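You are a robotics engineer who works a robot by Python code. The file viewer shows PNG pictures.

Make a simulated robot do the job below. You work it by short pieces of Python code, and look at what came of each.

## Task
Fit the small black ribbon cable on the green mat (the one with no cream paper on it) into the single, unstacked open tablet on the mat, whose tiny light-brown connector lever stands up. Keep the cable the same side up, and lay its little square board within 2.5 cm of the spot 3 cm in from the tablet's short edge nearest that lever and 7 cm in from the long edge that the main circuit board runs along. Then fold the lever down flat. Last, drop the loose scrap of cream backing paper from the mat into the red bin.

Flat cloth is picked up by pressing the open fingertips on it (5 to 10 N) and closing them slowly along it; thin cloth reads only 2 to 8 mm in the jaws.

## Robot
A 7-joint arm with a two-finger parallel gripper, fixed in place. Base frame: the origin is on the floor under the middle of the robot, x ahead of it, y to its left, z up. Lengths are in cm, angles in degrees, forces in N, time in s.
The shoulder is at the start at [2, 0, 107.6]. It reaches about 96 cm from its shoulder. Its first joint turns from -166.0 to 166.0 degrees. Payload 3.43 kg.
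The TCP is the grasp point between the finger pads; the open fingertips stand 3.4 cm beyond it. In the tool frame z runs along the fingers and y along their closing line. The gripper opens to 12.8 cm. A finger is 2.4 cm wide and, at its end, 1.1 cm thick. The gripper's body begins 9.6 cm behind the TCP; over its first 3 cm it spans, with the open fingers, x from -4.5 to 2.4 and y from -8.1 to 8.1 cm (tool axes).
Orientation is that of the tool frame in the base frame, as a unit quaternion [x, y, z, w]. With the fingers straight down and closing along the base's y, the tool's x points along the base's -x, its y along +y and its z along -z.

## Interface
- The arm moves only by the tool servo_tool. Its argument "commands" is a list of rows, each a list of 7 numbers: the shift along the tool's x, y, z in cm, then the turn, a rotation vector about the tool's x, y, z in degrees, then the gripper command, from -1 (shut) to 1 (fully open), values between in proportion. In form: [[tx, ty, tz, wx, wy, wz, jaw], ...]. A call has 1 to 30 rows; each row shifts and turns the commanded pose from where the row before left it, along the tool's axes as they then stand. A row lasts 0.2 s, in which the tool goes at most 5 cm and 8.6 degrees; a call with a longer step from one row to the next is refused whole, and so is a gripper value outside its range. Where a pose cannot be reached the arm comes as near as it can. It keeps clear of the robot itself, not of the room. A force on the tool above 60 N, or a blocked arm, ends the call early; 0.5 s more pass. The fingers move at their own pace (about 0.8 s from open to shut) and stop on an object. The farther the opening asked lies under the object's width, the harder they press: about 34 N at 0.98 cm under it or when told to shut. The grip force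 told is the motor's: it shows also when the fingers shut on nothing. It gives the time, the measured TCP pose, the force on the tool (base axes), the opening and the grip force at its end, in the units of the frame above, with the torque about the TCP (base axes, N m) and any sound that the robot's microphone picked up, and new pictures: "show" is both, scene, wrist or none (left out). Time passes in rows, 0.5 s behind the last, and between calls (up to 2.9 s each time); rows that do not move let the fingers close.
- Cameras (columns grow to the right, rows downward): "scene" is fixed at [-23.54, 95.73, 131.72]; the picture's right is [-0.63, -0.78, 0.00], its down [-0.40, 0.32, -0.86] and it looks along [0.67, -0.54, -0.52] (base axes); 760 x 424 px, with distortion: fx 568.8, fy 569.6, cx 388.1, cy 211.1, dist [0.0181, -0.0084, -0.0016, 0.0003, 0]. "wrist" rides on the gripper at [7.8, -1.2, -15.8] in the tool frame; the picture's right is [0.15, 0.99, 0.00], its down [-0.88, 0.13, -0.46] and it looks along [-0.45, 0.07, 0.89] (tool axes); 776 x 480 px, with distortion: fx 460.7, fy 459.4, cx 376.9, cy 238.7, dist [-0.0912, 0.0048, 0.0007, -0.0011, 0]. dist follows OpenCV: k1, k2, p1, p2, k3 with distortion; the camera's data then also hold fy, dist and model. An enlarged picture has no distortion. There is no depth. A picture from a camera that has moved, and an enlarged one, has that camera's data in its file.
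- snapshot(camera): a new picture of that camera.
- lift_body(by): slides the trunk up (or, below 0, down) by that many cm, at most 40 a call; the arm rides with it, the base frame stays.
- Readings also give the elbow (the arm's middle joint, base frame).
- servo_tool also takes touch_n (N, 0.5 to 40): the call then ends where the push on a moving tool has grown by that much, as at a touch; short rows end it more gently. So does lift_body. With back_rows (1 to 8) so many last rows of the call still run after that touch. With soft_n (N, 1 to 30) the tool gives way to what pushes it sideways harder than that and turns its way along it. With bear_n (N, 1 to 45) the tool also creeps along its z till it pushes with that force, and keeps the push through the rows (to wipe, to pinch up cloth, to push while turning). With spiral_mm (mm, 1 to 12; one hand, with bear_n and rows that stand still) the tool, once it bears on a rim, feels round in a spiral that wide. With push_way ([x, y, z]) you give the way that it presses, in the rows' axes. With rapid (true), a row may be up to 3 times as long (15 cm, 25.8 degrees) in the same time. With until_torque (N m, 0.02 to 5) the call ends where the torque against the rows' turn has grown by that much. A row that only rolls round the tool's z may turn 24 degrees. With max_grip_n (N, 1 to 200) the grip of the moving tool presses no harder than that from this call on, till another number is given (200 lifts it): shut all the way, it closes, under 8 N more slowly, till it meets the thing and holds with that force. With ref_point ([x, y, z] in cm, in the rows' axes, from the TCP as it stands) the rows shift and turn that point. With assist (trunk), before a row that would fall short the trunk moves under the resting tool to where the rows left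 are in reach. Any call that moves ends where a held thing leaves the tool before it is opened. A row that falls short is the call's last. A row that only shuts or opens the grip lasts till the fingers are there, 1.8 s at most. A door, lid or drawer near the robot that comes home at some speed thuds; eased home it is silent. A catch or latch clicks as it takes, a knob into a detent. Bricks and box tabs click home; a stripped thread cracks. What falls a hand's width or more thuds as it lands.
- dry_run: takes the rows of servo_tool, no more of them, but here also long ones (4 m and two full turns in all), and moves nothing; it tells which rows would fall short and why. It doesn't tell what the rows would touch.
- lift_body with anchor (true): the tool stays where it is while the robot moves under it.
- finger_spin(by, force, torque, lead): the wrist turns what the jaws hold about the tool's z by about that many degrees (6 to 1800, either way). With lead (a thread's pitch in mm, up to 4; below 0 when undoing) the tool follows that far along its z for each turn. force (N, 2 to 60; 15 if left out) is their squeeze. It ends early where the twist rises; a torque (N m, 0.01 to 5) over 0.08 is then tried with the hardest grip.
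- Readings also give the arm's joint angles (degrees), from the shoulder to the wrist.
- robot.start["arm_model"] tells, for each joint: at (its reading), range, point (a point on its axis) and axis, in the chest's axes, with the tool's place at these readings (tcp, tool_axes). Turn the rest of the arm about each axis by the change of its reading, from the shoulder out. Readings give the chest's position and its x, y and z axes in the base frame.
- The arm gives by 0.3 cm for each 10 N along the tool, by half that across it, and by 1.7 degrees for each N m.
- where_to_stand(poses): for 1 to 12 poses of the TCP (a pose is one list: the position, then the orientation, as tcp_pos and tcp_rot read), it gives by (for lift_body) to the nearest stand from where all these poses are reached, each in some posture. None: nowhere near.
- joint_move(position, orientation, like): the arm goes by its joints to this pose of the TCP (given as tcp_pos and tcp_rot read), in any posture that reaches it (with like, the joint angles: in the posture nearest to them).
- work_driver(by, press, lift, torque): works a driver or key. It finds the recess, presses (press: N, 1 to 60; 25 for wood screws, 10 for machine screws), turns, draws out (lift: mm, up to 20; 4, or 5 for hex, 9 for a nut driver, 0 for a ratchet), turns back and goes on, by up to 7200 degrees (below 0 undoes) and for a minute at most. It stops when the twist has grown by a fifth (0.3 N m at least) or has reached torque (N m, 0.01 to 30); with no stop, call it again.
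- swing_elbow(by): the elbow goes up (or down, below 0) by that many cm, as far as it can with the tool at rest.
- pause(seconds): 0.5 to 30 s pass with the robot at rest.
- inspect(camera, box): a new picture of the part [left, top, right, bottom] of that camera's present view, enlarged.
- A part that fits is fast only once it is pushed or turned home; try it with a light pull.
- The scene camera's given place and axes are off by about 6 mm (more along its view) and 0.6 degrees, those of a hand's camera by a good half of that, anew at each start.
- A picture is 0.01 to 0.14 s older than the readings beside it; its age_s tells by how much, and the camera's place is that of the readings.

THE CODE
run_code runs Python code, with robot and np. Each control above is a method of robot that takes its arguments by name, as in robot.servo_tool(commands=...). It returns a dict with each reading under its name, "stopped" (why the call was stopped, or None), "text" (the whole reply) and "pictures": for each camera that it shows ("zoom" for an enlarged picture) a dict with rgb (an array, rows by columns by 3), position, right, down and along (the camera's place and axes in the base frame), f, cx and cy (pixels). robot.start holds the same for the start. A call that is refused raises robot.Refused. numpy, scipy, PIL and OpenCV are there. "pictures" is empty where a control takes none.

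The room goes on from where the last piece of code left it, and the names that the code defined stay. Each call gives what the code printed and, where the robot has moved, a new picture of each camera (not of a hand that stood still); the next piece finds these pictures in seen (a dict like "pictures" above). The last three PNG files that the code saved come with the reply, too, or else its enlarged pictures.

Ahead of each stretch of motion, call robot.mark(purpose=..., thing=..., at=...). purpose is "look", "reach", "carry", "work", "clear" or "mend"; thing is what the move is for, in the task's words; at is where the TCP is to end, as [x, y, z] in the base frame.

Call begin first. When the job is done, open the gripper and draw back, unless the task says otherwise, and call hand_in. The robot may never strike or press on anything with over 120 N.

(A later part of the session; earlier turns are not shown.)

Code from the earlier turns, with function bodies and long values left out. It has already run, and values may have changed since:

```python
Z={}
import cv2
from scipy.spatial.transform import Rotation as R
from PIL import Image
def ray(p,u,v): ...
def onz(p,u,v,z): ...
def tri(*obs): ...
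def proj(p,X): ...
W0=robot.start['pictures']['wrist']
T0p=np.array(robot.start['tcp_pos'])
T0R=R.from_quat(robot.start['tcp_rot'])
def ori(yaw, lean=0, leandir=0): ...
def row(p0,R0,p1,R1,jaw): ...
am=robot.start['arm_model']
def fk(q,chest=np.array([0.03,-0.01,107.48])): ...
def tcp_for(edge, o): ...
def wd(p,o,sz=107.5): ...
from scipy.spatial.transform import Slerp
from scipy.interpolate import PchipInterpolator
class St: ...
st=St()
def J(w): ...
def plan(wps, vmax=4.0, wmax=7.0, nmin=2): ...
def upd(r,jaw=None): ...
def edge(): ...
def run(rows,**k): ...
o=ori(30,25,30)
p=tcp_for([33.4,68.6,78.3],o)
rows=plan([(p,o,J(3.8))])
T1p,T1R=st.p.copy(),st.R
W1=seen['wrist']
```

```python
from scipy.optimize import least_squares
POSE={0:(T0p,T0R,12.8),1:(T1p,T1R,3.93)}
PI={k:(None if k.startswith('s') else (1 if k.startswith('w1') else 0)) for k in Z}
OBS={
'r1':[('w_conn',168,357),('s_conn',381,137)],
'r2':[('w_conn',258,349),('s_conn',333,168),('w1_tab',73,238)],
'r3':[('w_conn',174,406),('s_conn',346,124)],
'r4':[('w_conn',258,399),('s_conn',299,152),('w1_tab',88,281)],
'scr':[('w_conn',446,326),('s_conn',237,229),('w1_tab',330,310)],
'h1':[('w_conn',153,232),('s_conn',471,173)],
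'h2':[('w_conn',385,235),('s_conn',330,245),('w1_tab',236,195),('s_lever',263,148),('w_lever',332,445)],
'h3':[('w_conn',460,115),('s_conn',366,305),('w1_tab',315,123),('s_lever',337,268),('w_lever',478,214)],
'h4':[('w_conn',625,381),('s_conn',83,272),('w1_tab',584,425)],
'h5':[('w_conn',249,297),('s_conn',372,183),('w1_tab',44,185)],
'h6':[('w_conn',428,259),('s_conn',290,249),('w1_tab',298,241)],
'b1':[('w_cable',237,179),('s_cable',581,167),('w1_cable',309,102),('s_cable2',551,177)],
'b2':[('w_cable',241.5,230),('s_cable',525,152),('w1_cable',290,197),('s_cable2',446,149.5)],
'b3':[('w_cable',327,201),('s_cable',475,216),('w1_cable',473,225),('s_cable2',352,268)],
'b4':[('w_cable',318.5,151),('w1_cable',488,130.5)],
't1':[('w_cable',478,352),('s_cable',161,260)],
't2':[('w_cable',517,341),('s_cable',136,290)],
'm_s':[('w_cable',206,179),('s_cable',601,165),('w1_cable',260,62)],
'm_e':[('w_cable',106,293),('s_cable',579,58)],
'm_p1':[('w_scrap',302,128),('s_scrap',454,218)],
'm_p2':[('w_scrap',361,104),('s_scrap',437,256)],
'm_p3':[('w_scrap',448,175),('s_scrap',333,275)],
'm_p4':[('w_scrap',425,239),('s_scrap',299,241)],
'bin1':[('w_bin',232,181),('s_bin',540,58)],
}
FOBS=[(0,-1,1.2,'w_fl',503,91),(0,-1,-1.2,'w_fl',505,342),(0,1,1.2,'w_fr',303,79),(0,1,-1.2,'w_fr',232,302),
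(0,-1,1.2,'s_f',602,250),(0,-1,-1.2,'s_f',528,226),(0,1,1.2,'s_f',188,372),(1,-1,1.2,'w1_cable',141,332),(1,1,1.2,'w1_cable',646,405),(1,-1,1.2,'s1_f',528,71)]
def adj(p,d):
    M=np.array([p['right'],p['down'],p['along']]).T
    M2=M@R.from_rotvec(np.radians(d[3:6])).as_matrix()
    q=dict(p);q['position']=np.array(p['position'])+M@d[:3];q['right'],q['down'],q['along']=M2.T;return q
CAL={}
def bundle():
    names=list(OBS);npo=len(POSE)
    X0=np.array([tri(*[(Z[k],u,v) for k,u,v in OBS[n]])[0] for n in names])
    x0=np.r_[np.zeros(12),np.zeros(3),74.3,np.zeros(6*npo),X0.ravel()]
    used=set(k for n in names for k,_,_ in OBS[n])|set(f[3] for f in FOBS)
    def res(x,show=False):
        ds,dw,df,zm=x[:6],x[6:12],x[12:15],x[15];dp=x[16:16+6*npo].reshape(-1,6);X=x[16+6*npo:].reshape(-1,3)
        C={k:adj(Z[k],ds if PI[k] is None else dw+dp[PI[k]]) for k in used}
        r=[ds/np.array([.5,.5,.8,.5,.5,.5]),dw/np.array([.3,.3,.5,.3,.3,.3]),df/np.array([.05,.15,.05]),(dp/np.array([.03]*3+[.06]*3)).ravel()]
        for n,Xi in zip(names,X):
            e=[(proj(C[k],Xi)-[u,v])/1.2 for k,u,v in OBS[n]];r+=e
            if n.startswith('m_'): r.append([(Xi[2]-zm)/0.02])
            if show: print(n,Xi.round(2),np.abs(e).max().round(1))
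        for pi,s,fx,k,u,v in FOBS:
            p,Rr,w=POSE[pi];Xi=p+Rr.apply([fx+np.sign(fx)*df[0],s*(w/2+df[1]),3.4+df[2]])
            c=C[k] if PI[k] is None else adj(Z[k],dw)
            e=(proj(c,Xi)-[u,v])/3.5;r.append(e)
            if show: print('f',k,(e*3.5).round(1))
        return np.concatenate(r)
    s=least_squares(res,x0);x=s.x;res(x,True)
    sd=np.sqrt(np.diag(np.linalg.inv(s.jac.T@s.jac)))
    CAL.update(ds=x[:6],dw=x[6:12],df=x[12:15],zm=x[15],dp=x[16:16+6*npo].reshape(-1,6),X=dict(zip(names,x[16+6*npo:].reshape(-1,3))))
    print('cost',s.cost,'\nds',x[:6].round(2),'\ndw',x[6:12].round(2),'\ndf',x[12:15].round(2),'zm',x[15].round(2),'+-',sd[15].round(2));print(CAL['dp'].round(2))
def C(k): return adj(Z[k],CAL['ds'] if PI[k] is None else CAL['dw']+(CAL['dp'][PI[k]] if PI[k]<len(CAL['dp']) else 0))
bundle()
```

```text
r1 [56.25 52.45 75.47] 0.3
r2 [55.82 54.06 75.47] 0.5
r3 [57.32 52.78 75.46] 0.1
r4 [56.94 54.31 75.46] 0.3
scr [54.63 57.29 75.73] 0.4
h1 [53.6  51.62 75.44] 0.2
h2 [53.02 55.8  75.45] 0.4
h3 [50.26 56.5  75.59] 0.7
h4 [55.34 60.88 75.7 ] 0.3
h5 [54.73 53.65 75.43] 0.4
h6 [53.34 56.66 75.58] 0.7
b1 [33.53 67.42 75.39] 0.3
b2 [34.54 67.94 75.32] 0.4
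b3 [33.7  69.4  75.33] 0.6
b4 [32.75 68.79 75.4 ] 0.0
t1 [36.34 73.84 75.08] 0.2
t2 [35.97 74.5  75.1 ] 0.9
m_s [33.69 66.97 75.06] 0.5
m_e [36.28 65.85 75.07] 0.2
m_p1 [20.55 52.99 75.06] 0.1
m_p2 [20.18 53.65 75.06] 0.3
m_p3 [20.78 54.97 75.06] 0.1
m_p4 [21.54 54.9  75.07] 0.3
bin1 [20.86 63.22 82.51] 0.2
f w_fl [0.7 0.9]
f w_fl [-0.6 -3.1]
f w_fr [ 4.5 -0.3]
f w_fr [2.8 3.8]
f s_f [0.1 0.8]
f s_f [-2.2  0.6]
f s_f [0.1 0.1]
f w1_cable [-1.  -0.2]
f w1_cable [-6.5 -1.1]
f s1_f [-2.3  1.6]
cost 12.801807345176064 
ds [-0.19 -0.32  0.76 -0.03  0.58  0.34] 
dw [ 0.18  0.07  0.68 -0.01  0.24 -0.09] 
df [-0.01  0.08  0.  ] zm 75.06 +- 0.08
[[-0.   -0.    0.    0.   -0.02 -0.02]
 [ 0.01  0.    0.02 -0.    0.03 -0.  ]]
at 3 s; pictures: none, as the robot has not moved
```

```python
X=CAL['X'];bc=np.mean([X[k] for k in ['b1','b2','b3','b4']],0);print(bc)
e1=np.array([np.cos(np.radians(30)),np.sin(np.radians(30)),0]);e2=np.array([-e1[1],e1[0],0])
out=[(221,168),(250,160),(248,148),(291,137),(294,143),(331,134),(342,212),(311,219),(318,290),(318,308),(340,320),(393,307),(468,293),(480,287),(505,295),(515,325),(517,341),(478,352),(471,330),(394,344),(330,352),(295,340),(274,303),(262,235),(231,243)]
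cw=C('w_cable')
OUT=np.array([[(onz(cw,u,v,75.25)-bc)@e1,(onz(cw,u,v,75.25)-bc)@e2] for u,v in out]);print(OUT.round(2).tolist())
for n,obs in {'hump1':[('w1_cable',314,345),('s_cable2',262,132)],'hump1b':[('w1_cable',403,358),('s_cable2',212,195)],'bend':[('w1_cable',346,412),('s_cable2',137,153)],'bend2':[('w1_cable',395,394),('s_cable2',143,192)],'step':[('w_cable',394,308),('s_cable',257,209)],'hump2':[('w_cable',467,293),('s_cable',210,246)]}.items():
    print(n,tri(*[(C(k),u,v) for k,u,v in obs]))
ct=C('w_tab');cc=C('w_conn')
# outer edges of the tablet
L1=[onz(ct,543,45,75.85),onz(ct,536,420,75.85)];S1=[onz(ct,285,451,75.85),onz(ct,525,432,75.85)]
print(L1,S1)
ua=L1[0]-L1[1];ua/=np.linalg.norm(ua);ub=np.array([-ua[1],ua[0],0]);print('angle',np.degrees(np.arctan2(-ua[1],-ua[0])),ub,(S1[0]-S1[1])/np.linalg.norm(S1[0]-S1[1]))
pl=onz(cc,657,300,75.85);ps=onz(cc,450,423,75.85)
CO=pl+ua*((ps-pl)@ua);print('corner',CO)
def ab(P): return np.array([(P-CO)@ua,(P-CO)@ub])
def AB(a,b,z): q=CO+a*ua+b*ub;q[2]=z;return q
print('spot',AB(3,7,75.5),'seat',ab(np.mean([X[k] for k in ['r1','r2','r3','r4']],0)))
for n,obs in {'lev_top_l':[('w_lever',333,236),('s_lever',425,196),('w1_tab',184,102)],'lev_top_r':[('w_lever',440,228),('s_lever',368,232),('w1_tab',268,124)],'lev_bot_l':[('w_lever',331,223),('s_lever',425,216),('w1_tab',196,88)],'lev_bot_r':[('w_lever',438,214),('s_lever',368,252),('w1_tab',280,110)],'ear_r':[('w_lever',445,279),('s_lever',319,229),('w1_tab',285,149)],'ear_l':[('w_lever',327,289),('s_lever',386,182),('w1_tab',193,125)]}.items():
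    t=tri(*[(C(k),u,v) for k,u,v in obs]);print(n,t,ab(t[0]).round(2))
def overlay(a,b,ph,col,im):
    d1=np.array([np.cos(np.radians(ph)),np.sin(np.radians(ph)),0]);d2=np.array([-d1[1],d1[0],0])
    pts=np.array([proj(cc,AB(a,b,75.7)+x*d1+y*d2) for x,y in OUT]).astype(np.int32)
    cv2.polylines(im,[pts],True,col,2)
im=np.ascontiguousarray(Z['w_conn']['rgb']).copy()
overlay(2.7,7.4,90,(255,0,0),im);overlay(2.7,7.4,100,(0,255,0),im)
cv2.polylines(im,[np.array([proj(cc,AB(3+2.5*np.cos(t),7+2.5*np.sin(t),75.7)) for t in np.linspace(0,6.28,40)]).astype(np.int32)],True,(255,255,0),1)
cv2.circle(im,tuple(proj(cc,AB(3,7,75.7)).astype(int).tolist()),4,(255,255,0),-1)
Image.fromarray(im).save('ov.png')
```

```text
[33.63070266 68.38613788 75.35971726]
[[-0.85, -1.0], [-0.8, -0.44], [-1.06, -0.44], [-0.98, 0.38], [-0.84, 0.42], [-0.76, 1.12], [0.94, 1.11], [0.86, 0.51], [2.43, 0.43], [2.82, 0.37], [3.24, 0.76], [3.35, 1.8], [3.6, 3.25], [3.55, 3.49], [3.91, 3.94], [4.65, 4.06], [5.02, 4.06], [4.97, 3.29], [4.43, 3.21], [4.17, 1.71], [3.87, 0.47], [3.35, -0.16], [2.39, -0.44], [0.84, -0.45], [0.79, -1.06]]
hump1 (array([35.79, 69.15, 75.38]), [0.02, 0.02])
hump1b (array([35.37, 69.91, 75.35]), [0.03, 0.03])
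bend (array([36.53, 70.06, 75.12]), [0.02, 0.02])
bend2 (array([36.01, 70.28, 75.13]), [0.01, 0.01])
step (array([35.94, 71.96, 75.17]), [0.32, 0.32])
hump2 (array([35.33, 73.11, 75.47]), [0.32, 0.32])
[array([31.72114843, 55.19804575, 75.85      ]), array([54.83489173, 61.25963514, 75.85      ])] [array([59.64741789, 45.84316533, 75.85      ]), array([55.84702144, 60.81503044, 75.85      ])]
angle 14.694926184196051 [ 0.25367229 -0.96729022  0.        ] [ 0.24603331 -0.96926137  0.        ]
corner [55.69331704 61.51548667 75.85      ]
spot [54.56715239 53.98343827 75.5       ] seat [1.19895462 8.07609817]
lev_top_l (array([50.55, 55.16, 75.84]), [0.0, 0.01, 0.01]) [6.59 4.84]
lev_top_r (array([50.27, 56.08, 75.88]), [0.03, 0.02, 0.02]) [6.62 3.88]
lev_bot_l (array([50.55, 55.18, 75.58]), [0.01, 0.02, 0.01]) [6.58 4.82]
lev_bot_r (array([50.27, 56.1 , 75.62]), [0.03, 0.01, 0.02]) [6.62 3.86]
ear_r (array([50.9 , 56.31, 75.72]), [0.02, 0.02, 0.03]) [5.96 3.82]
ear_l (array([51.18, 55.27, 75.73]), [0.01, 0.01, 0.01]) [5.95 4.9 ]
at 3 s; pictures: ov.png
```

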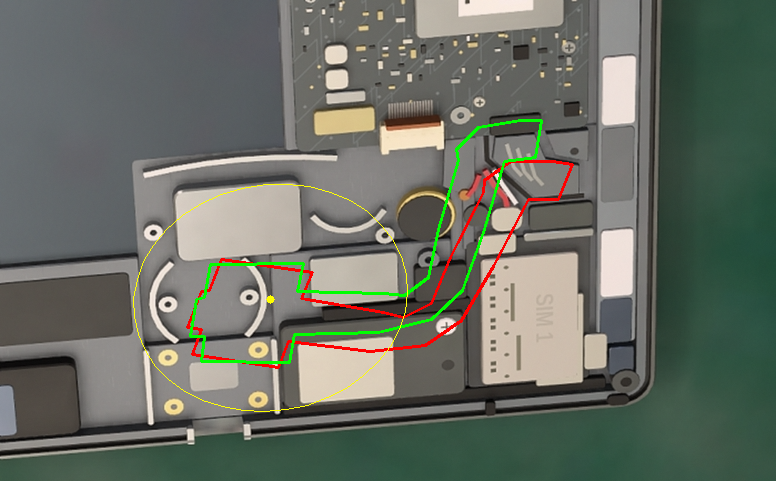

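```python
camT=T0R.inv().apply(W0['position']-T0p);camR=T0R.inv()*R.from_matrix(np.array([W0['right'],W0['down'],W0['along']]).T)
def pose_from(pic):
    Rr=R.from_matrix(np.array([pic['right'],pic['down'],pic['along']]).T)*camR.inv()
    return np.array(pic['position'])-Rr.apply(camT),Rr
print(camT)
for pic in [W1,Z['w1_cable'],Z['w1_tab']]:
    a,b=pose_from(pic);print(a,np.degrees((T1R.inv()*b).as_rotvec()))
r=robot.snapshot(camera='wrist');print(r['text'],r.keys())
```

```text
[  7.82248436  -1.23435752 -15.64      ]
[32.85926001 68.16433978 81.95308368] [-0.07817545 -0.11245626 -0.06290433]
[32.85926001 68.16433978 81.95308368] [-0.07817545 -0.11245626 -0.06290433]
[32.85926001 68.16433978 81.95308368] [-0.07817545 -0.11245626 -0.06290433]
taken dict_keys(['stopped', 'text', 'taken', 'pictures'])
at 3 s; pictures: none, as the robot has not moved
```

```python
camT=np.array([7.8,-1.2,-15.8])
WP={0:W0,1:W1}
camR=R.concatenate([POSE[i][1].inv()*R.from_matrix(np.array([WP[i]['right'],WP[i]['down'],WP[i]['along']]).T) for i in WP]).mean()
def tool_of(i,d):
    a,b=pose_from(WP[i]);p,Rr,w=POSE[i]
    Rm=R.concatenate([b,Rr]).mean()
    return (a+p)/2+d[:3],Rm*R.from_rotvec(np.radians(d[3:]))
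def cam_at(pic,p,Rr,dw):
    q=dict(pic);q['position']=p+Rr.apply(camT);q['right'],q['down'],q['along']=(Rr*camR).as_matrix().T
    return adj(q,dw)
def bundle(verbose=True):
    names=list(OBS);npo=len(POSE)
    X0=np.array([tri(*[(Z[k],u,v) for k,u,v in OBS[n]])[0] for n in names])
    x0=np.r_[np.zeros(12),np.zeros(3),75,np.zeros(6*npo),X0.ravel()]
    used=set(k for n in names for k,_,_ in OBS[n])|set(f[3] for f in FOBS)
    base=[tool_of(i,np.zeros(6)) for i in range(npo)]
    def res(x,show=False):
        ds,dw,df,zm=x[:6],x[6:12],x[12:15],x[15];dp=x[16:16+6*npo].reshape(-1,6);X=x[16+6*npo:].reshape(-1,3)
        T=[(base[i][0]+dp[i,:3],base[i][1]*R.from_rotvec(np.radians(dp[i,3:]))) for i in range(npo)]
        Cc={k:(adj(Z[k],ds) if PI[k] is None else cam_at(Z[k],*T[PI[k]],dw)) for k in used}
        r=[ds/np.array([.5,.5,.8,.5,.5,.5]),dw/np.array([.3,.3,.5,.3,.3,.3]),df/np.array([.03,.15,.03]),(dp/np.array([.06]*3+[.08]*3)).ravel()]
        for n,Xi in zip(names,X):
            e=[(proj(Cc[k],Xi)-[u,v])/1.2 for k,u,v in OBS[n]];r+=e
            if n.startswith('m_'): r.append([(Xi[2]-zm)/0.02])
            if show and (verbose or np.abs(e).max()>2): print(n,Xi.round(2),np.abs(e).max().round(1))
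        for pi,s,fx,k,u,v in FOBS:
            p,Rr=T[pi];w=POSE[pi][2];Xi=p+Rr.apply([fx+np.sign(fx)*df[0],s*(w/2+df[1]),3.4+df[2]])
            e=(proj(Cc[k],Xi)-[u,v])/3.;r.append(e)
            if show and (verbose or np.abs(e).max()>1.5): print('f',k,(e*3).round(1))
        if show: CAL['T']=T
        return np.concatenate(r)
    s=least_squares(res,x0);x=s.x;res(x,True)
    CAL.update(ds=x[:6],dw=x[6:12],df=x[12:15],zm=x[15],dp=x[16:16+6*npo].reshape(-1,6),X=dict(zip(names,x[16+6*npo:].reshape(-1,3))))
    print('cost',s.cost,'\nds',x[:6].round(2),'\ndw',x[6:12].round(2),'\ndf',x[12:15].round(2),'zm',x[15].round(2));print(CAL['dp'].round(2))
def C(k):
    if PI[k] is None: return adj(Z[k],CAL['ds'])
    i=PI[k];return cam_at(Z[k],*(CAL['T'][i] if i<len(CAL['T']) else tool_of(i,np.zeros(6))),CAL['dw'])
def newpose():
    i=len(POSE);POSE[i]=(np.array(st.last['tcp_pos']),R.from_quat(st.last['tcp_rot']),st.last['width']);WP[i]=robot.snapshot(camera='wrist')['pictures']['wrist'];return i
def zoom(name,cam,box):
    Z[name]=robot.inspect(camera=cam,box=[int(b) for b in box])['pictures']['zoom'];PI[name]=None if cam=='scene' else len(POSE)-1
bundle()
X=CAL['X'];bc=np.mean([X[k] for k in ['b1','b2','b3','b4']],0)
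st.p,st.R=CAL['T'][1];print(bc,edge(),st.R.apply([0,1,0]))
```

```text
r1 [56.33 52.39 75.34] 0.3
r2 [55.89 54.01 75.34] 0.4
r3 [57.41 52.73 75.33] 0.1
r4 [57.02 54.25 75.34] 0.2
scr [54.7  57.25 75.61] 0.4
h1 [53.67 51.56 75.31] 0.2
h2 [53.09 55.75 75.33] 0.4
h3 [50.32 56.45 75.47] 0.6
h4 [55.42 60.84 75.57] 0.3
h5 [54.8  53.59 75.3 ] 0.4
h6 [53.41 56.61 75.46] 0.6
b1 [33.57 67.4  75.3 ] 0.2
b2 [34.58 67.92 75.23] 0.3
b3 [33.75 69.37 75.23] 0.6
b4 [32.79 68.76 75.32] 0.1
t1 [36.4  73.82 74.98] 0.3
t2 [36.02 74.48 75.  ] 0.8
m_s [33.73 66.95 74.97] 0.3
m_e [36.32 65.82 74.97] 0.2
m_p1 [20.56 52.97 74.97] 0.1
m_p2 [20.18 53.63 74.97] 0.3
m_p3 [20.79 54.95 74.97] 0.2
m_p4 [21.55 54.88 74.98] 0.3
bin1 [20.87 63.2  82.44] 0.3
f w_fl [-0.1  1.6]
f w_fl [-1. -3.]
f w_fr [ 0.5 -1.2]
f w_fr [-0.7  2.7]
f s_f [0.5 0.1]
f s_f [-1.8 -0.1]
f s_f [0.5 0.3]
f w1_cable [0.7 0.5]
f w1_cable [ 0.1 -0.4]
f s1_f [-0.3  0.8]
cost 8.949114802876618 
ds [-0.15 -0.34  0.8  -0.09  0.57  0.4 ] 
dw [ 0.2  -0.04  0.76 -0.02  0.12 -0.05] 
df [-0.    0.08 -0.  ] zm 74.97
[[-0.   -0.02  0.01  0.01  0.    0.02]
 [-0.    0.02 -0.01 -0.   -0.01 -0.04]]
[33.67310998 68.36142512 75.26885588] [33.27619702 68.36003109 78.17952852] [-0.50081802  0.86554564 -0.00347243]
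at 3 s; pictures: none, as the robot has not moved
```

```python
o=ori(30,25,30);tg=bc-0.2*e1;tg[2]=75.12
p=tcp_for(tg,o)
rows=plan([(p,o,J(3.8))],vmax=0.5);print(len(rows),tg)
r=run(rows,touch_n=3)
i=newpose();a,b=tool_of(i,np.zeros(6));print('avg edge',a+b.apply([1.2,0,3.4]))
zoom('w2','wrist',[305,130,445,220]);zoom('s2','scene',[245,300,325,350])
```

```text
9 [33.4999049  68.26142512 75.12      ]
clock: 5.2
tcp_pos: [33.26, 68.2, 78.81]
tcp_rot: [-0.252, 0.943, 0.06, 0.209]
contact_force: [-0.6, 0.4, 0.5]
torque: [-0.03, -0.02, 0.0]
width: 3.93
gripper_force: 0.0
joint angles: [-68.9, 69.1, 3.8, 52.9, -29.3, 41.5, 59.2]
elbow: [14.35, 32.91, 117.35]
joints allow a turn about the tool's z of: [140.0, -240.0]
trunk travel left (down, up): [-14.0, 18.5]
chest position: [0.03, -0.01, 107.48]
chest axes: [[1.0, 0.0, 0.0], [0.0, 1.0, 0.0], [0.0, 0.0, 1.0]]
edge [33.55 68.4  75.22]
avg edge [33.48557115 68.41305228 75.21206578]
at 5 s; pictures: scene, wrist, 066_zoom.png, 067_zoom.png
```

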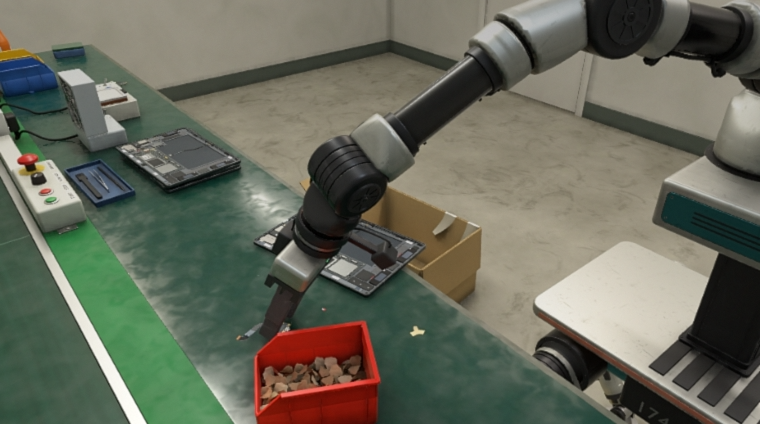

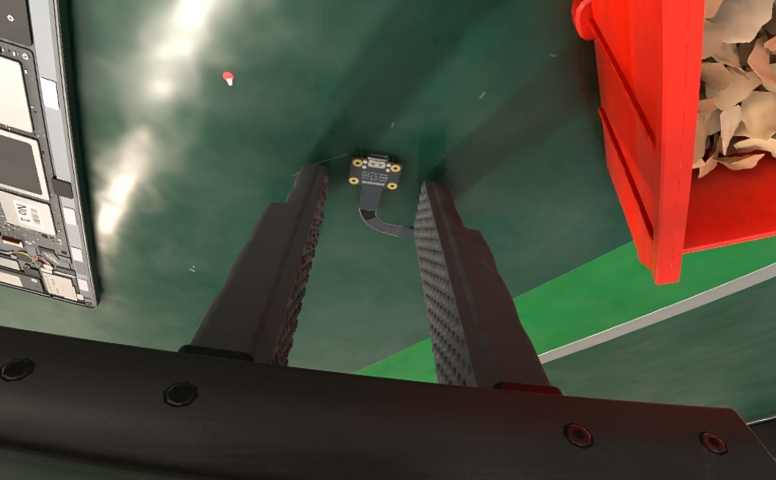

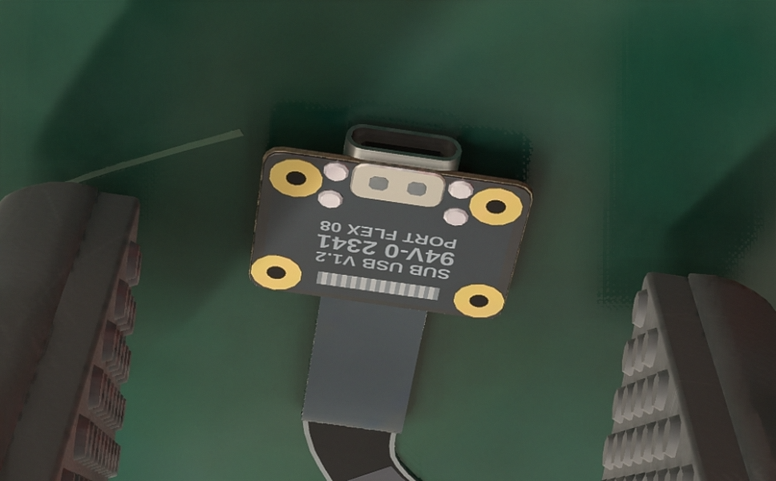

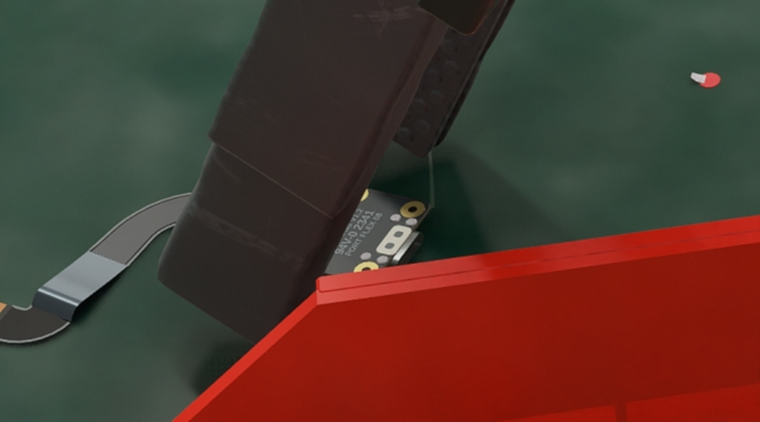

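```python
for n,uv in {'b1':(296,178),'b2':(276,272.5),'b3':(479,301),'b4':(496,206.5),'m_s':(242,132)}.items(): OBS[n].append(('w2',*uv))
FOBS+= [(2,-1,1.2,'w2',141,198),(2,1,1.2,'w2',647,272),(2,-1,1.2,'s2',424,159)]
bundle(False)
X=CAL['X'];bc=np.mean([X[k] for k in ['b1','b2','b3','b4']],0)
st.p,st.R=CAL['T'][2];print(bc,edge(),st.R.apply([0,1,0]))
print(tri((C('w2'),141,198),(C('s2'),424,159)))
zoom('w2_tab','wrist',[0,215,140,315])
```

```text
cost 10.341662562924725 
ds [-0.15 -0.32  0.71 -0.1   0.57  0.38] 
dw [ 0.19 -0.03  0.76  0.    0.14 -0.06] 
df [-0.    0.08 -0.  ] zm 74.92
[[-0.01 -0.02 -0.    0.01  0.    0.01]
 [-0.04  0.04 -0.03 -0.01 -0.   -0.04]
 [ 0.04 -0.02  0.03  0.01 -0.   -0.  ]]
[33.65001035 68.39329421 75.21949395] [33.5296273  68.39479313 75.24565301] [-0.50018762  0.86587529  0.00850407]
(array([34.52, 66.61, 75.25]), [0.01, 0.01])
at 5 s; pictures: 069_zoom.png
```

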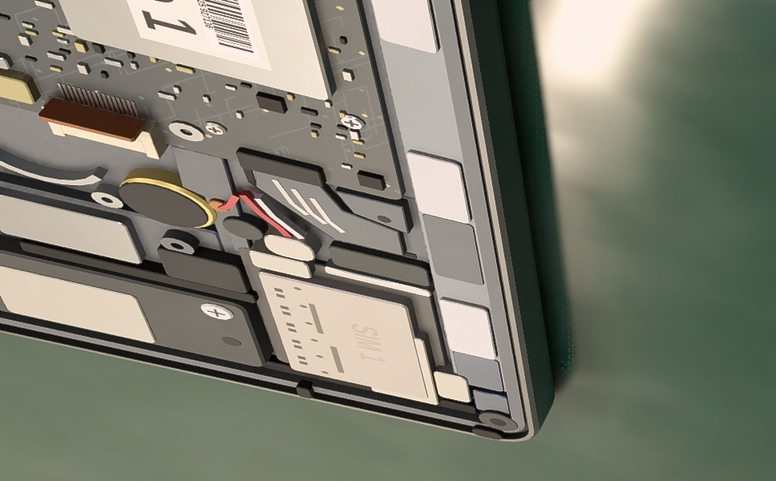

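```python
d=st.R.inv().apply(np.array([0,0,-0.26])-0.08*e1)
rows=[[*map(float,d/2),0,0,0,J(3.8)]]*2+[[0,0,0,0,0,0,-1]]*3
r=run(rows,max_grip_n=10)
i=newpose();a,b=tool_of(i,np.zeros(6));print('avg edge',a+b.apply([1.2,0,3.4]))
zoom('w3','wrist',[305,130,445,220]);zoom('s3','scene',[235,300,315,350])
```

```text
clock: 7.9
tcp_pos: [33.4, 68.27, 78.69]
tcp_rot: [-0.252, 0.943, 0.06, 0.209]
contact_force: [0.6, -0.6, 0.7]
mean force: [0.36, 0.0, -0.25]
torque: [-0.01, 0.0, 0.01]
width: 2.07
gripper_force: 7.8
joint angles: [-69.0, 69.3, 3.7, 52.9, -29.3, 41.4, 59.2]
elbow: [14.53, 32.76, 116.84]
joints allow a turn about the tool's z of: [140.0, -240.0]
trunk travel left (down, up): [-14.0, 18.5]
chest position: [0.03, -0.01, 107.48]
chest axes: [[1.0, 0.0, 0.0], [0.0, 1.0, 0.0], [0.0, 0.0, 1.0]]
edge [33.69 68.47 75.1 ]
avg edge [33.66539053 68.45806117 75.01619244]
at 8 s; pictures: scene, wrist, 072_zoom.png, 073_zoom.png
```

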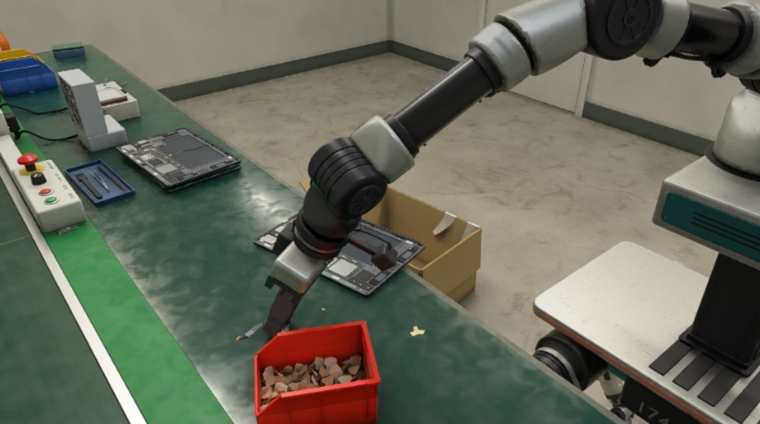

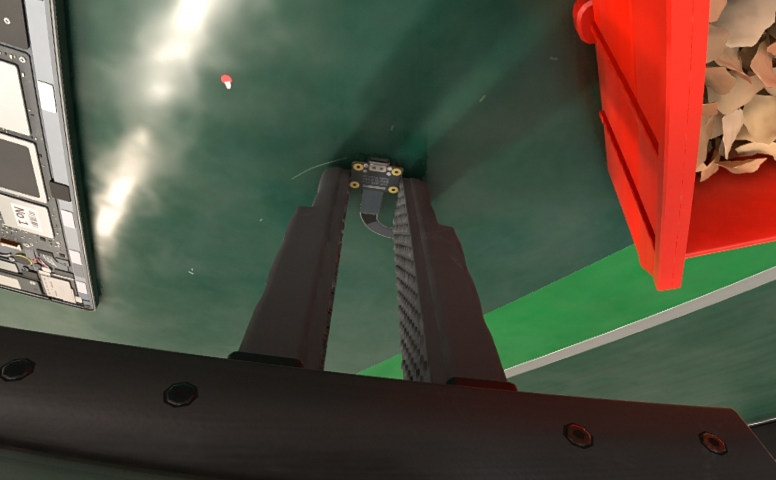

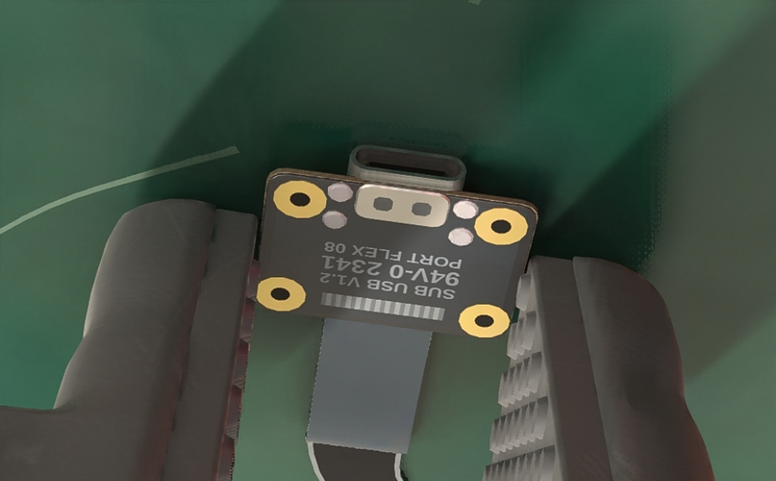

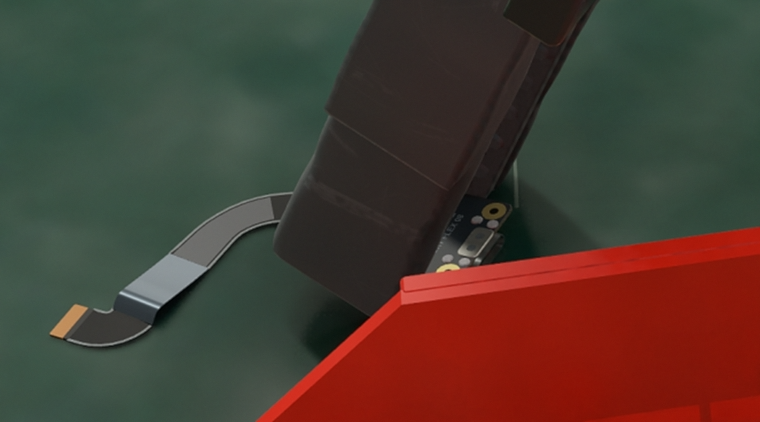

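```python
for n,uv in {'h2':(106,199),'h3':(186,131),'h6':(177,245),'scr':(217,312),'h4':(497,420)}.items(): OBS[n].append(('w2_tab',*uv))
OBS['m_s'].append(('w3',238,150))
FOBS+= [(3,-1,1.2,'w3',258,215),(3,1,1.2,'w3',531,255)]
bundle(False)
def tabframe():
    global CO,ua,ub
    zr=CAL['X']['h4'][2]+0.15
    ct=C('w_tab');cc=C('w_conn')
    ua=onz(ct,543,45,zr)-onz(ct,536,420,zr);ua/=np.linalg.norm(ua);ub=np.array([-ua[1],ua[0],0])
    pl=onz(cc,657,300,zr);ps=onz(cc,450,423,zr);CO=pl+ua*((ps-pl)@ua);print('corner',CO,'spot',AB(3,7,zr))
tabframe()
X=CAL['X'];bc=np.mean([X[k] for k in ['b1','b2','b3','b4']],0)
st.p,st.R=CAL['T'][3];print(bc,edge())
bT=st.R.inv().apply(bc-st.p);Rg=st.R
oP=R.from_euler('z',60,degrees=True)*Rg
pP=AB(2.9,7.7,75.62)-oP.apply(bT)
wps=[(st.p+[0.2,-0.1,2.0],Rg,-1),(st.p+[3,-2,5.5],R.from_euler('z',8,degrees=True)*Rg,-1),(pP+[-2,1.4,4.8],R.from_euler('z',55,degrees=True)*Rg,-1),(pP+[0,0,2.2],oP,-1)]
rows=plan(wps,vmax=2.5,wmax=6);dr=robot.dry_run(commands=rows)['text'];print(len(rows),dr)
if dr.startswith('every'):
    robot.mark(purpose='carry',thing='small black ribbon cable',at=[float(a) for a in pP])
    r=run(rows)
    i=newpose();a,b=tool_of(i,np.zeros(6));print('avg edge',a+b.apply([1.2,0,3.4]))
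    zoom('w4','wrist',[305,110,445,200]);zoom('s4','scene',[250,200,340,260])
```

```text
cost 12.161943841893258 
ds [-0.15 -0.37  0.76 -0.12  0.55  0.4 ] 
dw [ 0.19 -0.04  0.77 -0.02  0.14 -0.06] 
df [-0.    0.07 -0.  ] zm 74.95
[[-0.   -0.01  0.    0.    0.01  0.02]
 [-0.02  0.04 -0.02 -0.01  0.   -0.03]
 [ 0.06 -0.02  0.06  0.02 -0.02 -0.03]
 [-0.05 -0.01 -0.04 -0.    0.    0.  ]]
corner [55.79263501 61.5132026  75.68516623] spot [54.65635451 53.98267362 75.68516623]
[33.66959969 68.39673487 75.24157112] [33.6191061  68.44608196 74.97382456]
15 every row is in reach
clock: 11.4
tcp_pos: [54.85, 52.81, 81.11]
tcp_rot: [-0.687, 0.694, 0.155, 0.15]
contact_force: [0.3, 0.4, 0.0]
torque: [-0.02, 0.01, -0.04]
width: 2.07
gripper_force: 8.3
joint angles: [-22.6, 75.7, 43.8, 47.9, -27.5, 49.9, -43.0]
elbow: [33.9, 15.87, 113.94]
joints allow a turn about the tool's z of: [240.0, -140.0]
trunk travel left (down, up): [-14.0, 18.5]
chest position: [0.03, -0.01, 107.48]
chest axes: [[1.0, 0.0, 0.0], [0.0, 1.0, 0.0], [0.0, 0.0, 1.0]]
edge [54.82 53.15 77.52]
avg edge [54.74044513 53.11544795 77.59035966]
at 11 s; pictures: scene, wrist, 078_zoom.png, 079_zoom.png
```

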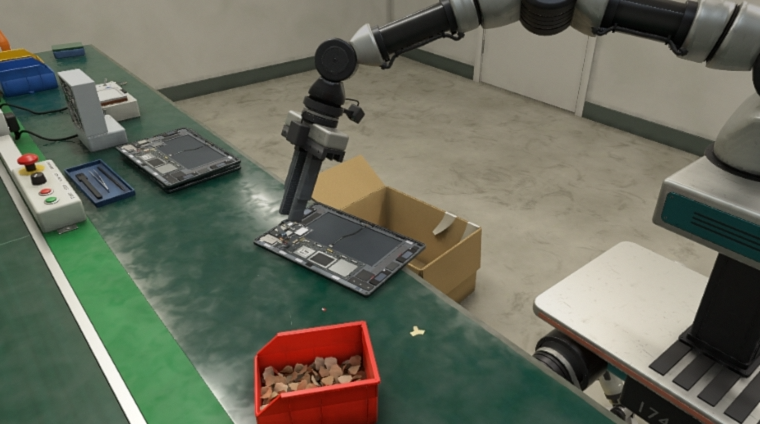

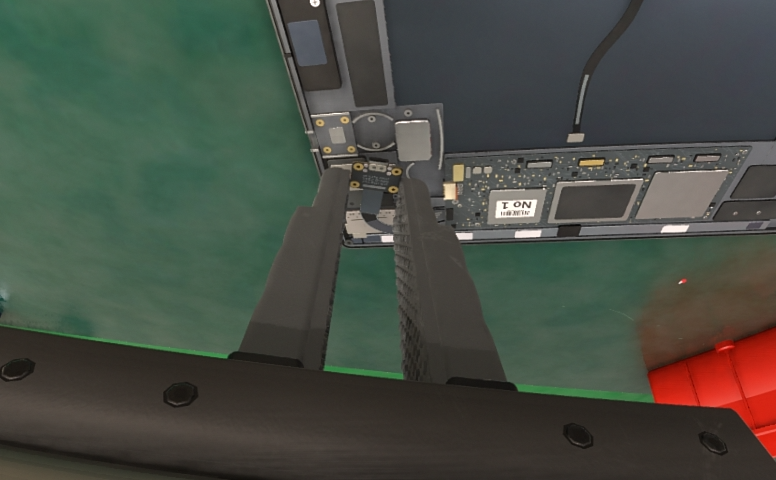

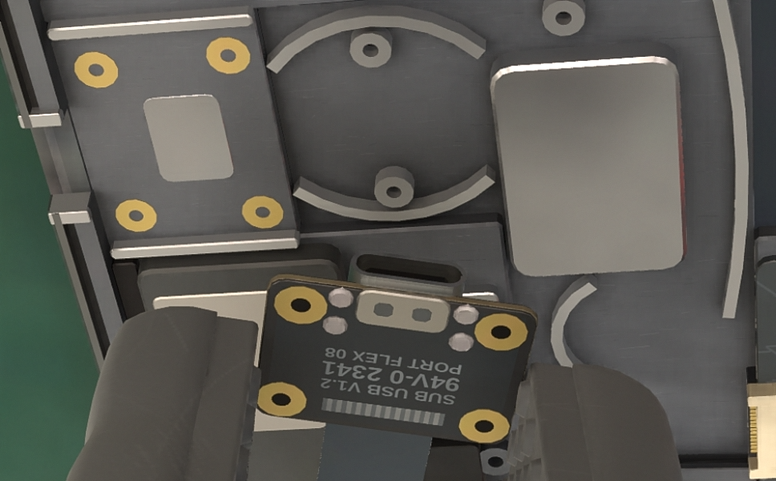

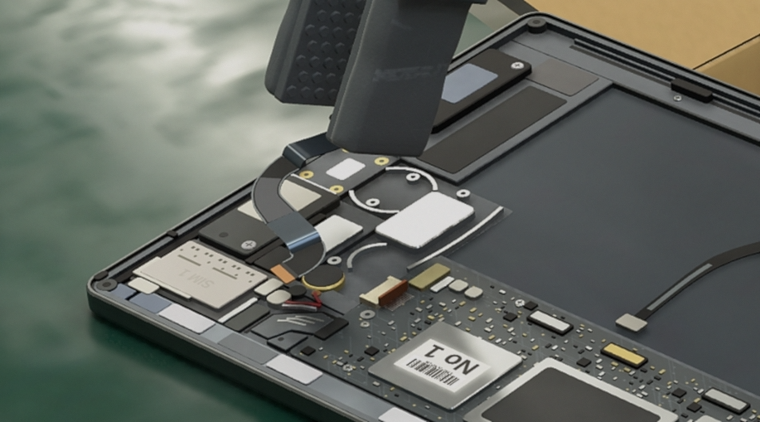

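```python
for n,uv in {'r1':(228,56),'r2':(262.5,212),'r3':(96.5,69),'r4':(136,215),'h1':(563,17),'h5':(394,191),'h6':(496,461)}.items(): OBS[n].append(('w4',*uv))
OBS['h7']=[('w4',370,50),('w_conn',167,304),('s_conn',416,155)]
FOBS+=[(4,-1,1.2,'w4',258,322),(4,1,1.2,'w4',531,362),(4,-1,-1.2,'s4',280,102)]
bundle(False);tabframe();X=CAL['X']
for n in ['r1','r2','h1','h2','h3','h4','h5','h6','h7','scr']: print(n,X[n].round(2),ab(X[n]).round(2))
st.p,st.R=CAL['T'][4];bnow=st.p+st.R.apply(bT);print('board',bnow,ab(bnow),'edge',edge())
print('shield',tri((C('w4'),676,264),(C('w_conn'),297,184),(C('s_conn'),416,232)))
for k in ['t1','t2']:
    P=st.p+st.R.apply(Rg.inv().apply(X[k]-CAL['T'][3][0]));print(k,P,ab(P),proj(C('s4'),P))
zoom('w4_lev','wrist',[415,160,495,215])
```

```text
cost 13.992411060424796 
ds [-0.2  -0.36  0.73 -0.12  0.6   0.42] 
dw [ 0.2  -0.03  0.77 -0.    0.11 -0.04] 
df [-0.01  0.07  0.  ] zm 74.94
[[-0.01 -0.02  0.02 -0.    0.    0.04]
 [-0.01  0.03 -0.02 -0.01  0.   -0.02]
 [ 0.07 -0.03  0.06  0.02 -0.02 -0.02]
 [-0.04 -0.02 -0.04 -0.    0.    0.  ]
 [-0.02  0.05 -0.01 -0.    0.   -0.02]]
corner [55.80894605 61.48245309 75.67749714] spot [54.66626393 53.95289284 75.67749714]
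r1 [56.35 52.39 75.29] [1.76 8.94]
r2 [55.93 54.   75.29] [1.77 7.27]
h1 [53.69 51.56 75.27] [4.55 9.07]
h2 [53.11 55.75 75.29] [4.06 4.86]
h3 [50.34 56.46 75.42] [6.56 3.49]
h4 [55.45 60.84 75.53] [0.51 0.53]
h5 [54.81 53.59 75.27] [2.95 7.38]
h6 [53.42 56.62 75.43] [3.54 4.1 ]
h7 [55.19 52.14 75.27] [2.95 8.89]
scr [54.72 57.25 75.57] [2.12 3.82]
board [54.7919524 53.1841166 77.8432189] [3.07173887 7.77567264] edge [54.7236218  53.16435283 77.57561233]
shield (array([52.25, 53.93, 75.33]), [0.01, 0.02, 0.02])
t1 [51.46634118 58.31111405 77.52960205] [5.00071594 1.97697965] [269.99203178 250.078614  ]
t2 [50.70875212 58.3201101  77.54964784] [5.73168122 1.77770127] [285.56405335 262.97009231]
at 11 s; pictures: 081_zoom.png
```

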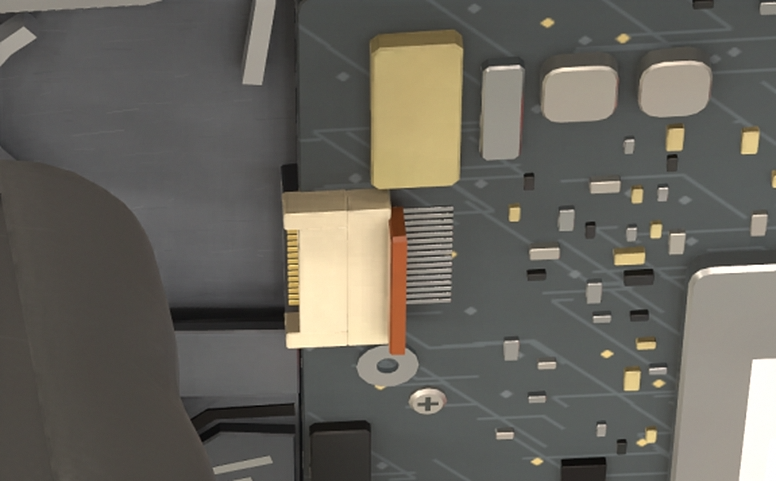

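```python
p=st.p+(AB(3.2,7.55,75.64)-bnow)
rows=plan([(p,st.R,-1)],vmax=0.4);print(len(rows))
r=run(rows,touch_n=2.5)
i=newpose();a,b=tool_of(i,np.zeros(6));print('avg edge',a+b.apply([1.2,0,3.4]))
zoom('w5','wrist',[305,130,445,220]);zoom('s5','scene',[250,200,340,260])
```

```text
8
clock: 13.4
tcp_pos: [54.67, 53.12, 79.13]
tcp_rot: [-0.687, 0.694, 0.155, 0.15]
contact_force: [0.2, -0.2, 0.2]
torque: [0.03, -0.03, 0.01]
width: 2.07
gripper_force: 8.0
joint angles: [-23.3, 77.7, 43.2, 47.0, -27.6, 48.5, -43.4]
elbow: [33.95, 16.36, 112.62]
joints allow a turn about the tool's z of: [240.0, -140.0]
trunk travel left (down, up): [-14.0, 18.5]
chest position: [0.03, -0.01, 107.48]
chest axes: [[1.0, 0.0, 0.0], [0.0, 1.0, 0.0], [0.0, 0.0, 1.0]]
edge [54.64 53.46 75.54]
avg edge [54.54255337 53.42429792 75.54367085]
at 14 s; pictures: scene, wrist, 084_zoom.png, 085_zoom.png
```

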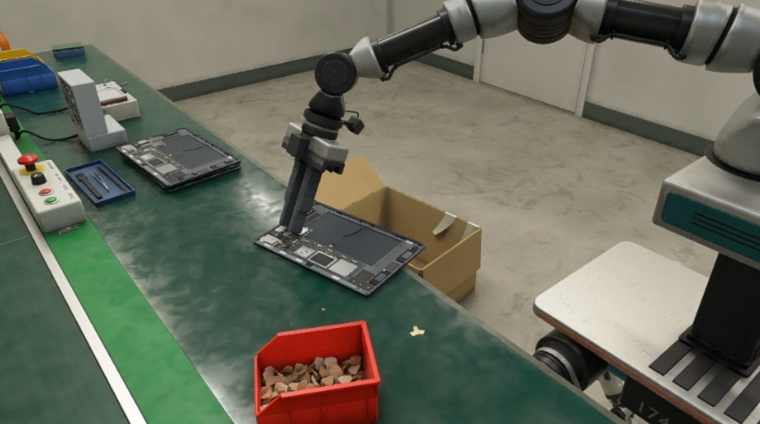

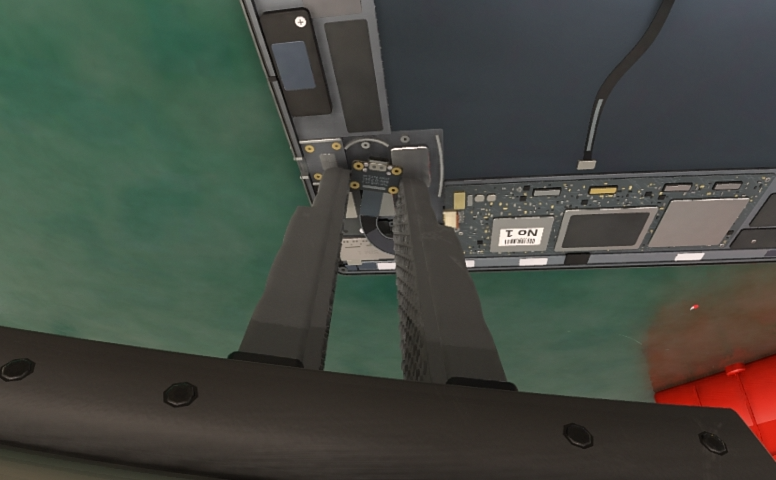

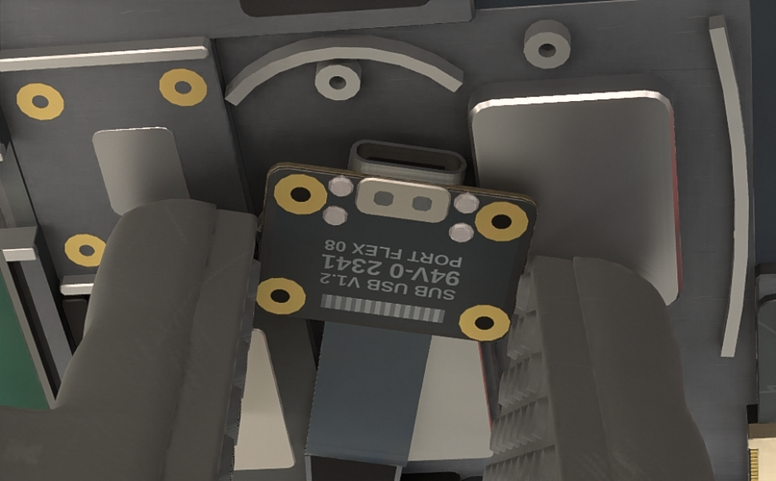

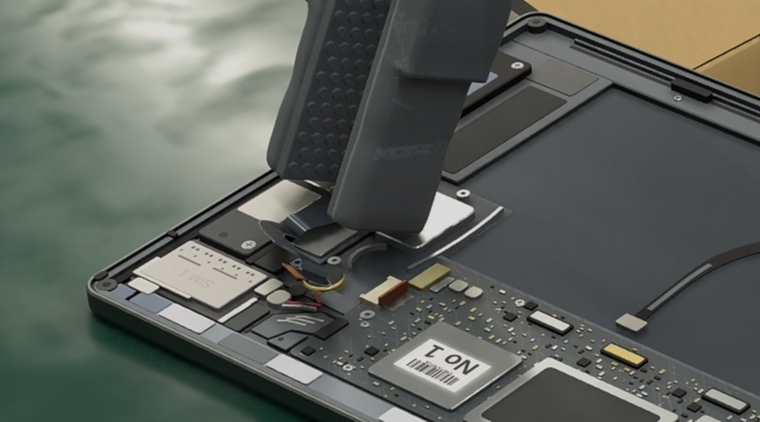

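```python
zoom('s5b','scene',[268,218,312,248]);zoom('w5b','wrist',[335,190,475,280])
```

```text
at 14 s; pictures: 087_zoom.png, 088_zoom.png
```

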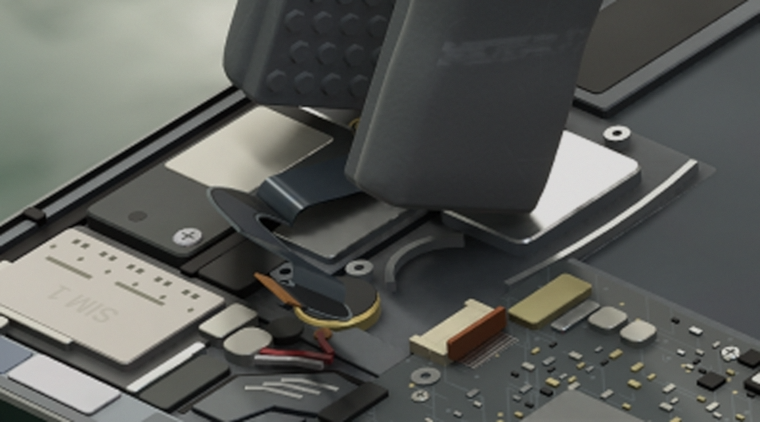

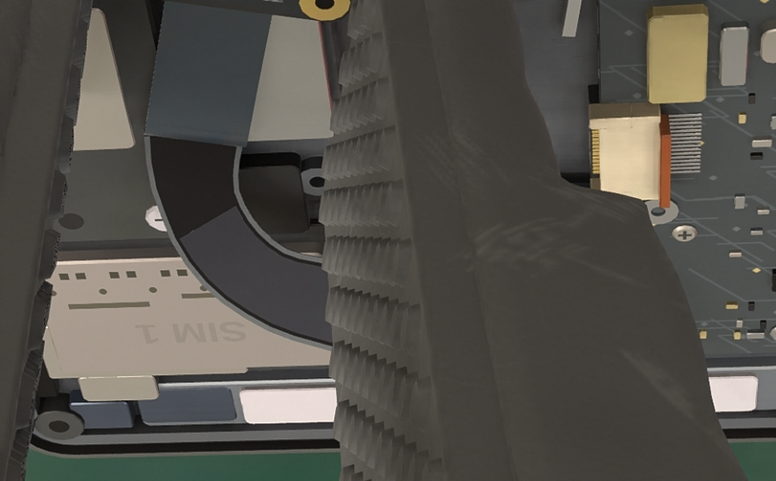

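```python
for n,uv in {'r1':(183,87),'r3':(40,101),'r4':(86,250),'h1':(547,50),'h7':(338,82)}.items(): OBS[n].append(('w5',*uv))
for n,uv in {'h6':(317,182),'h3':(658,211),'h4':(58,426)}.items(): OBS[n].append(('w5b',*uv))
OBS['h3'].append(('w4_lev',387,366))
OBS['sc2']=[('w4_lev',428,403),('w5b',685,234),('w_lever',513.5,188.5),('w1_tab',343,120)]
FOBS+=[(5,-1,1.2,'w5',258,215),(5,1,1.2,'w5',531,255)]
bundle(False);tabframe();X=CAL['X']
st.p,st.R=CAL['T'][5];bnow=st.p+st.R.apply(bT);print('board',bnow,ab(bnow),'edge',edge())
def T(*obs):
    t=tri(*[(C(k),u,v) for k,u,v in obs]);return (t[0].tolist(),t[1],ab(t[0]).round(2).tolist())
print('hump L',T(('w5b',145,133),('s5b',270,178)));print('hump R',T(('w5b',246,145),('s5b',305,207)))
print('band outer',T(('w5b',182,238),('s5b',208,190)));print('band inner',T(('w5b',238,207),('s5b',254,214)))
print('module corner',T(('w_conn',466,391),('s5b',87,213)),T(('w_conn',464,312),('s5b',180,256)))
print('small shield',T(('w_conn',397,252),('s5b',331,260)))
print('coin',T(('w_conn',425,216),('s_lever',240,179)))
print('sim',T(('w_conn',482,258),('s5b',225,300)))
```

```text
cost 17.479642295216703 
ds [-0.22 -0.39  0.75 -0.13  0.61  0.42] 
dw [ 0.2  -0.03  0.78  0.02  0.11 -0.04] 
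df [-0.01  0.07  0.  ] zm 74.96
[[-0.01 -0.02  0.02 -0.01 -0.01  0.05]
 [-0.01  0.02  0.01 -0.01 -0.   -0.01]
 [ 0.07 -0.04  0.08  0.03 -0.03 -0.01]
 [-0.03 -0.03 -0.04  0.    0.    0.  ]
 [-0.03  0.05 -0.01  0.01  0.01 -0.03]
 [ 0.02  0.02 -0.07 -0.02  0.02 -0.01]]
corner [55.79630733 61.4734398  75.6944086 ] spot [54.65161511 53.94418487 75.6944086 ]
board [54.62482452 53.46269558 75.74506332] [3.14692519 7.45930672] edge [54.55653945 53.44282778 75.47745282]
hump L ([55.01, 55.87, 75.75], [0.02, 0.02], [2.17, 5.23])
hump R ([54.13, 55.87, 75.75], [0.01, 0.01], [3.02, 5.0])
band outer ([54.61, 56.88, 76.13], [0.06, 0.06], [2.3, 4.15])
band inner ([54.13, 56.56, 75.91], [0.02, 0.02], [2.85, 4.34])
module corner ([56.06, 57.94, 75.56], [0.03, 0.03], [0.63, 3.49]) ([54.4, 57.51, 75.55], [0.02, 0.02], [2.35, 3.49])
small shield ([53.34, 56.01, 75.41], [0.02, 0.02], [3.75, 4.67])
coin ([52.53, 56.35, 75.43], [0.02, 0.02], [4.45, 4.14])
sim ([53.21, 57.56, 75.52], [0.02, 0.02], [3.49, 3.14])
at 14 s; pictures: none, as the robot has not moved
```

```python
p=st.p+0.52*ua+0.05*ub
robot.mark(purpose='carry',thing='small black ribbon cable',at=[float(a) for a in p])
rows=plan([(p,st.R,-1)],vmax=0.3);print(len(rows))
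r=run(rows,touch_n=2.5)
i=newpose();a,b=tool_of(i,np.zeros(6));print('avg edge',a+b.apply([1.2,0,3.4]))
zoom('w6','wrist',[305,130,445,220]);zoom('s6b','scene',[268,218,312,248]);zoom('w6b','wrist',[335,190,475,280])
```

```text
4
clock: 14.7
tcp_pos: [54.49, 53.08, 79.07]
tcp_rot: [-0.687, 0.694, 0.155, 0.15]
contact_force: [-0.3, -0.1, 0.4]
torque: [0.0, -0.01, 0.02]
width: 2.07
gripper_force: 7.7
joint angles: [-23.0, 77.4, 43.1, 47.8, -27.6, 48.2, -43.3]
elbow: [33.62, 16.29, 113.04]
joints allow a turn about the tool's z of: [240.0, -140.0]
trunk travel left (down, up): [-14.0, 18.5]
chest position: [0.03, -0.01, 107.48]
chest axes: [[1.0, 0.0, 0.0], [0.0, 1.0, 0.0], [0.0, 0.0, 1.0]]
stopped in row 3: the force on the tool changed by as much as was asked; the commanded pose now lies on the row's line, as far along as the tool got
edge [54.46 53.42 75.48]
avg edge [54.43808439 53.3844342  75.45120548]
at 15 s; pictures: scene, wrist, 091_zoom.png, 092_zoom.png, 093_zoom.png
```

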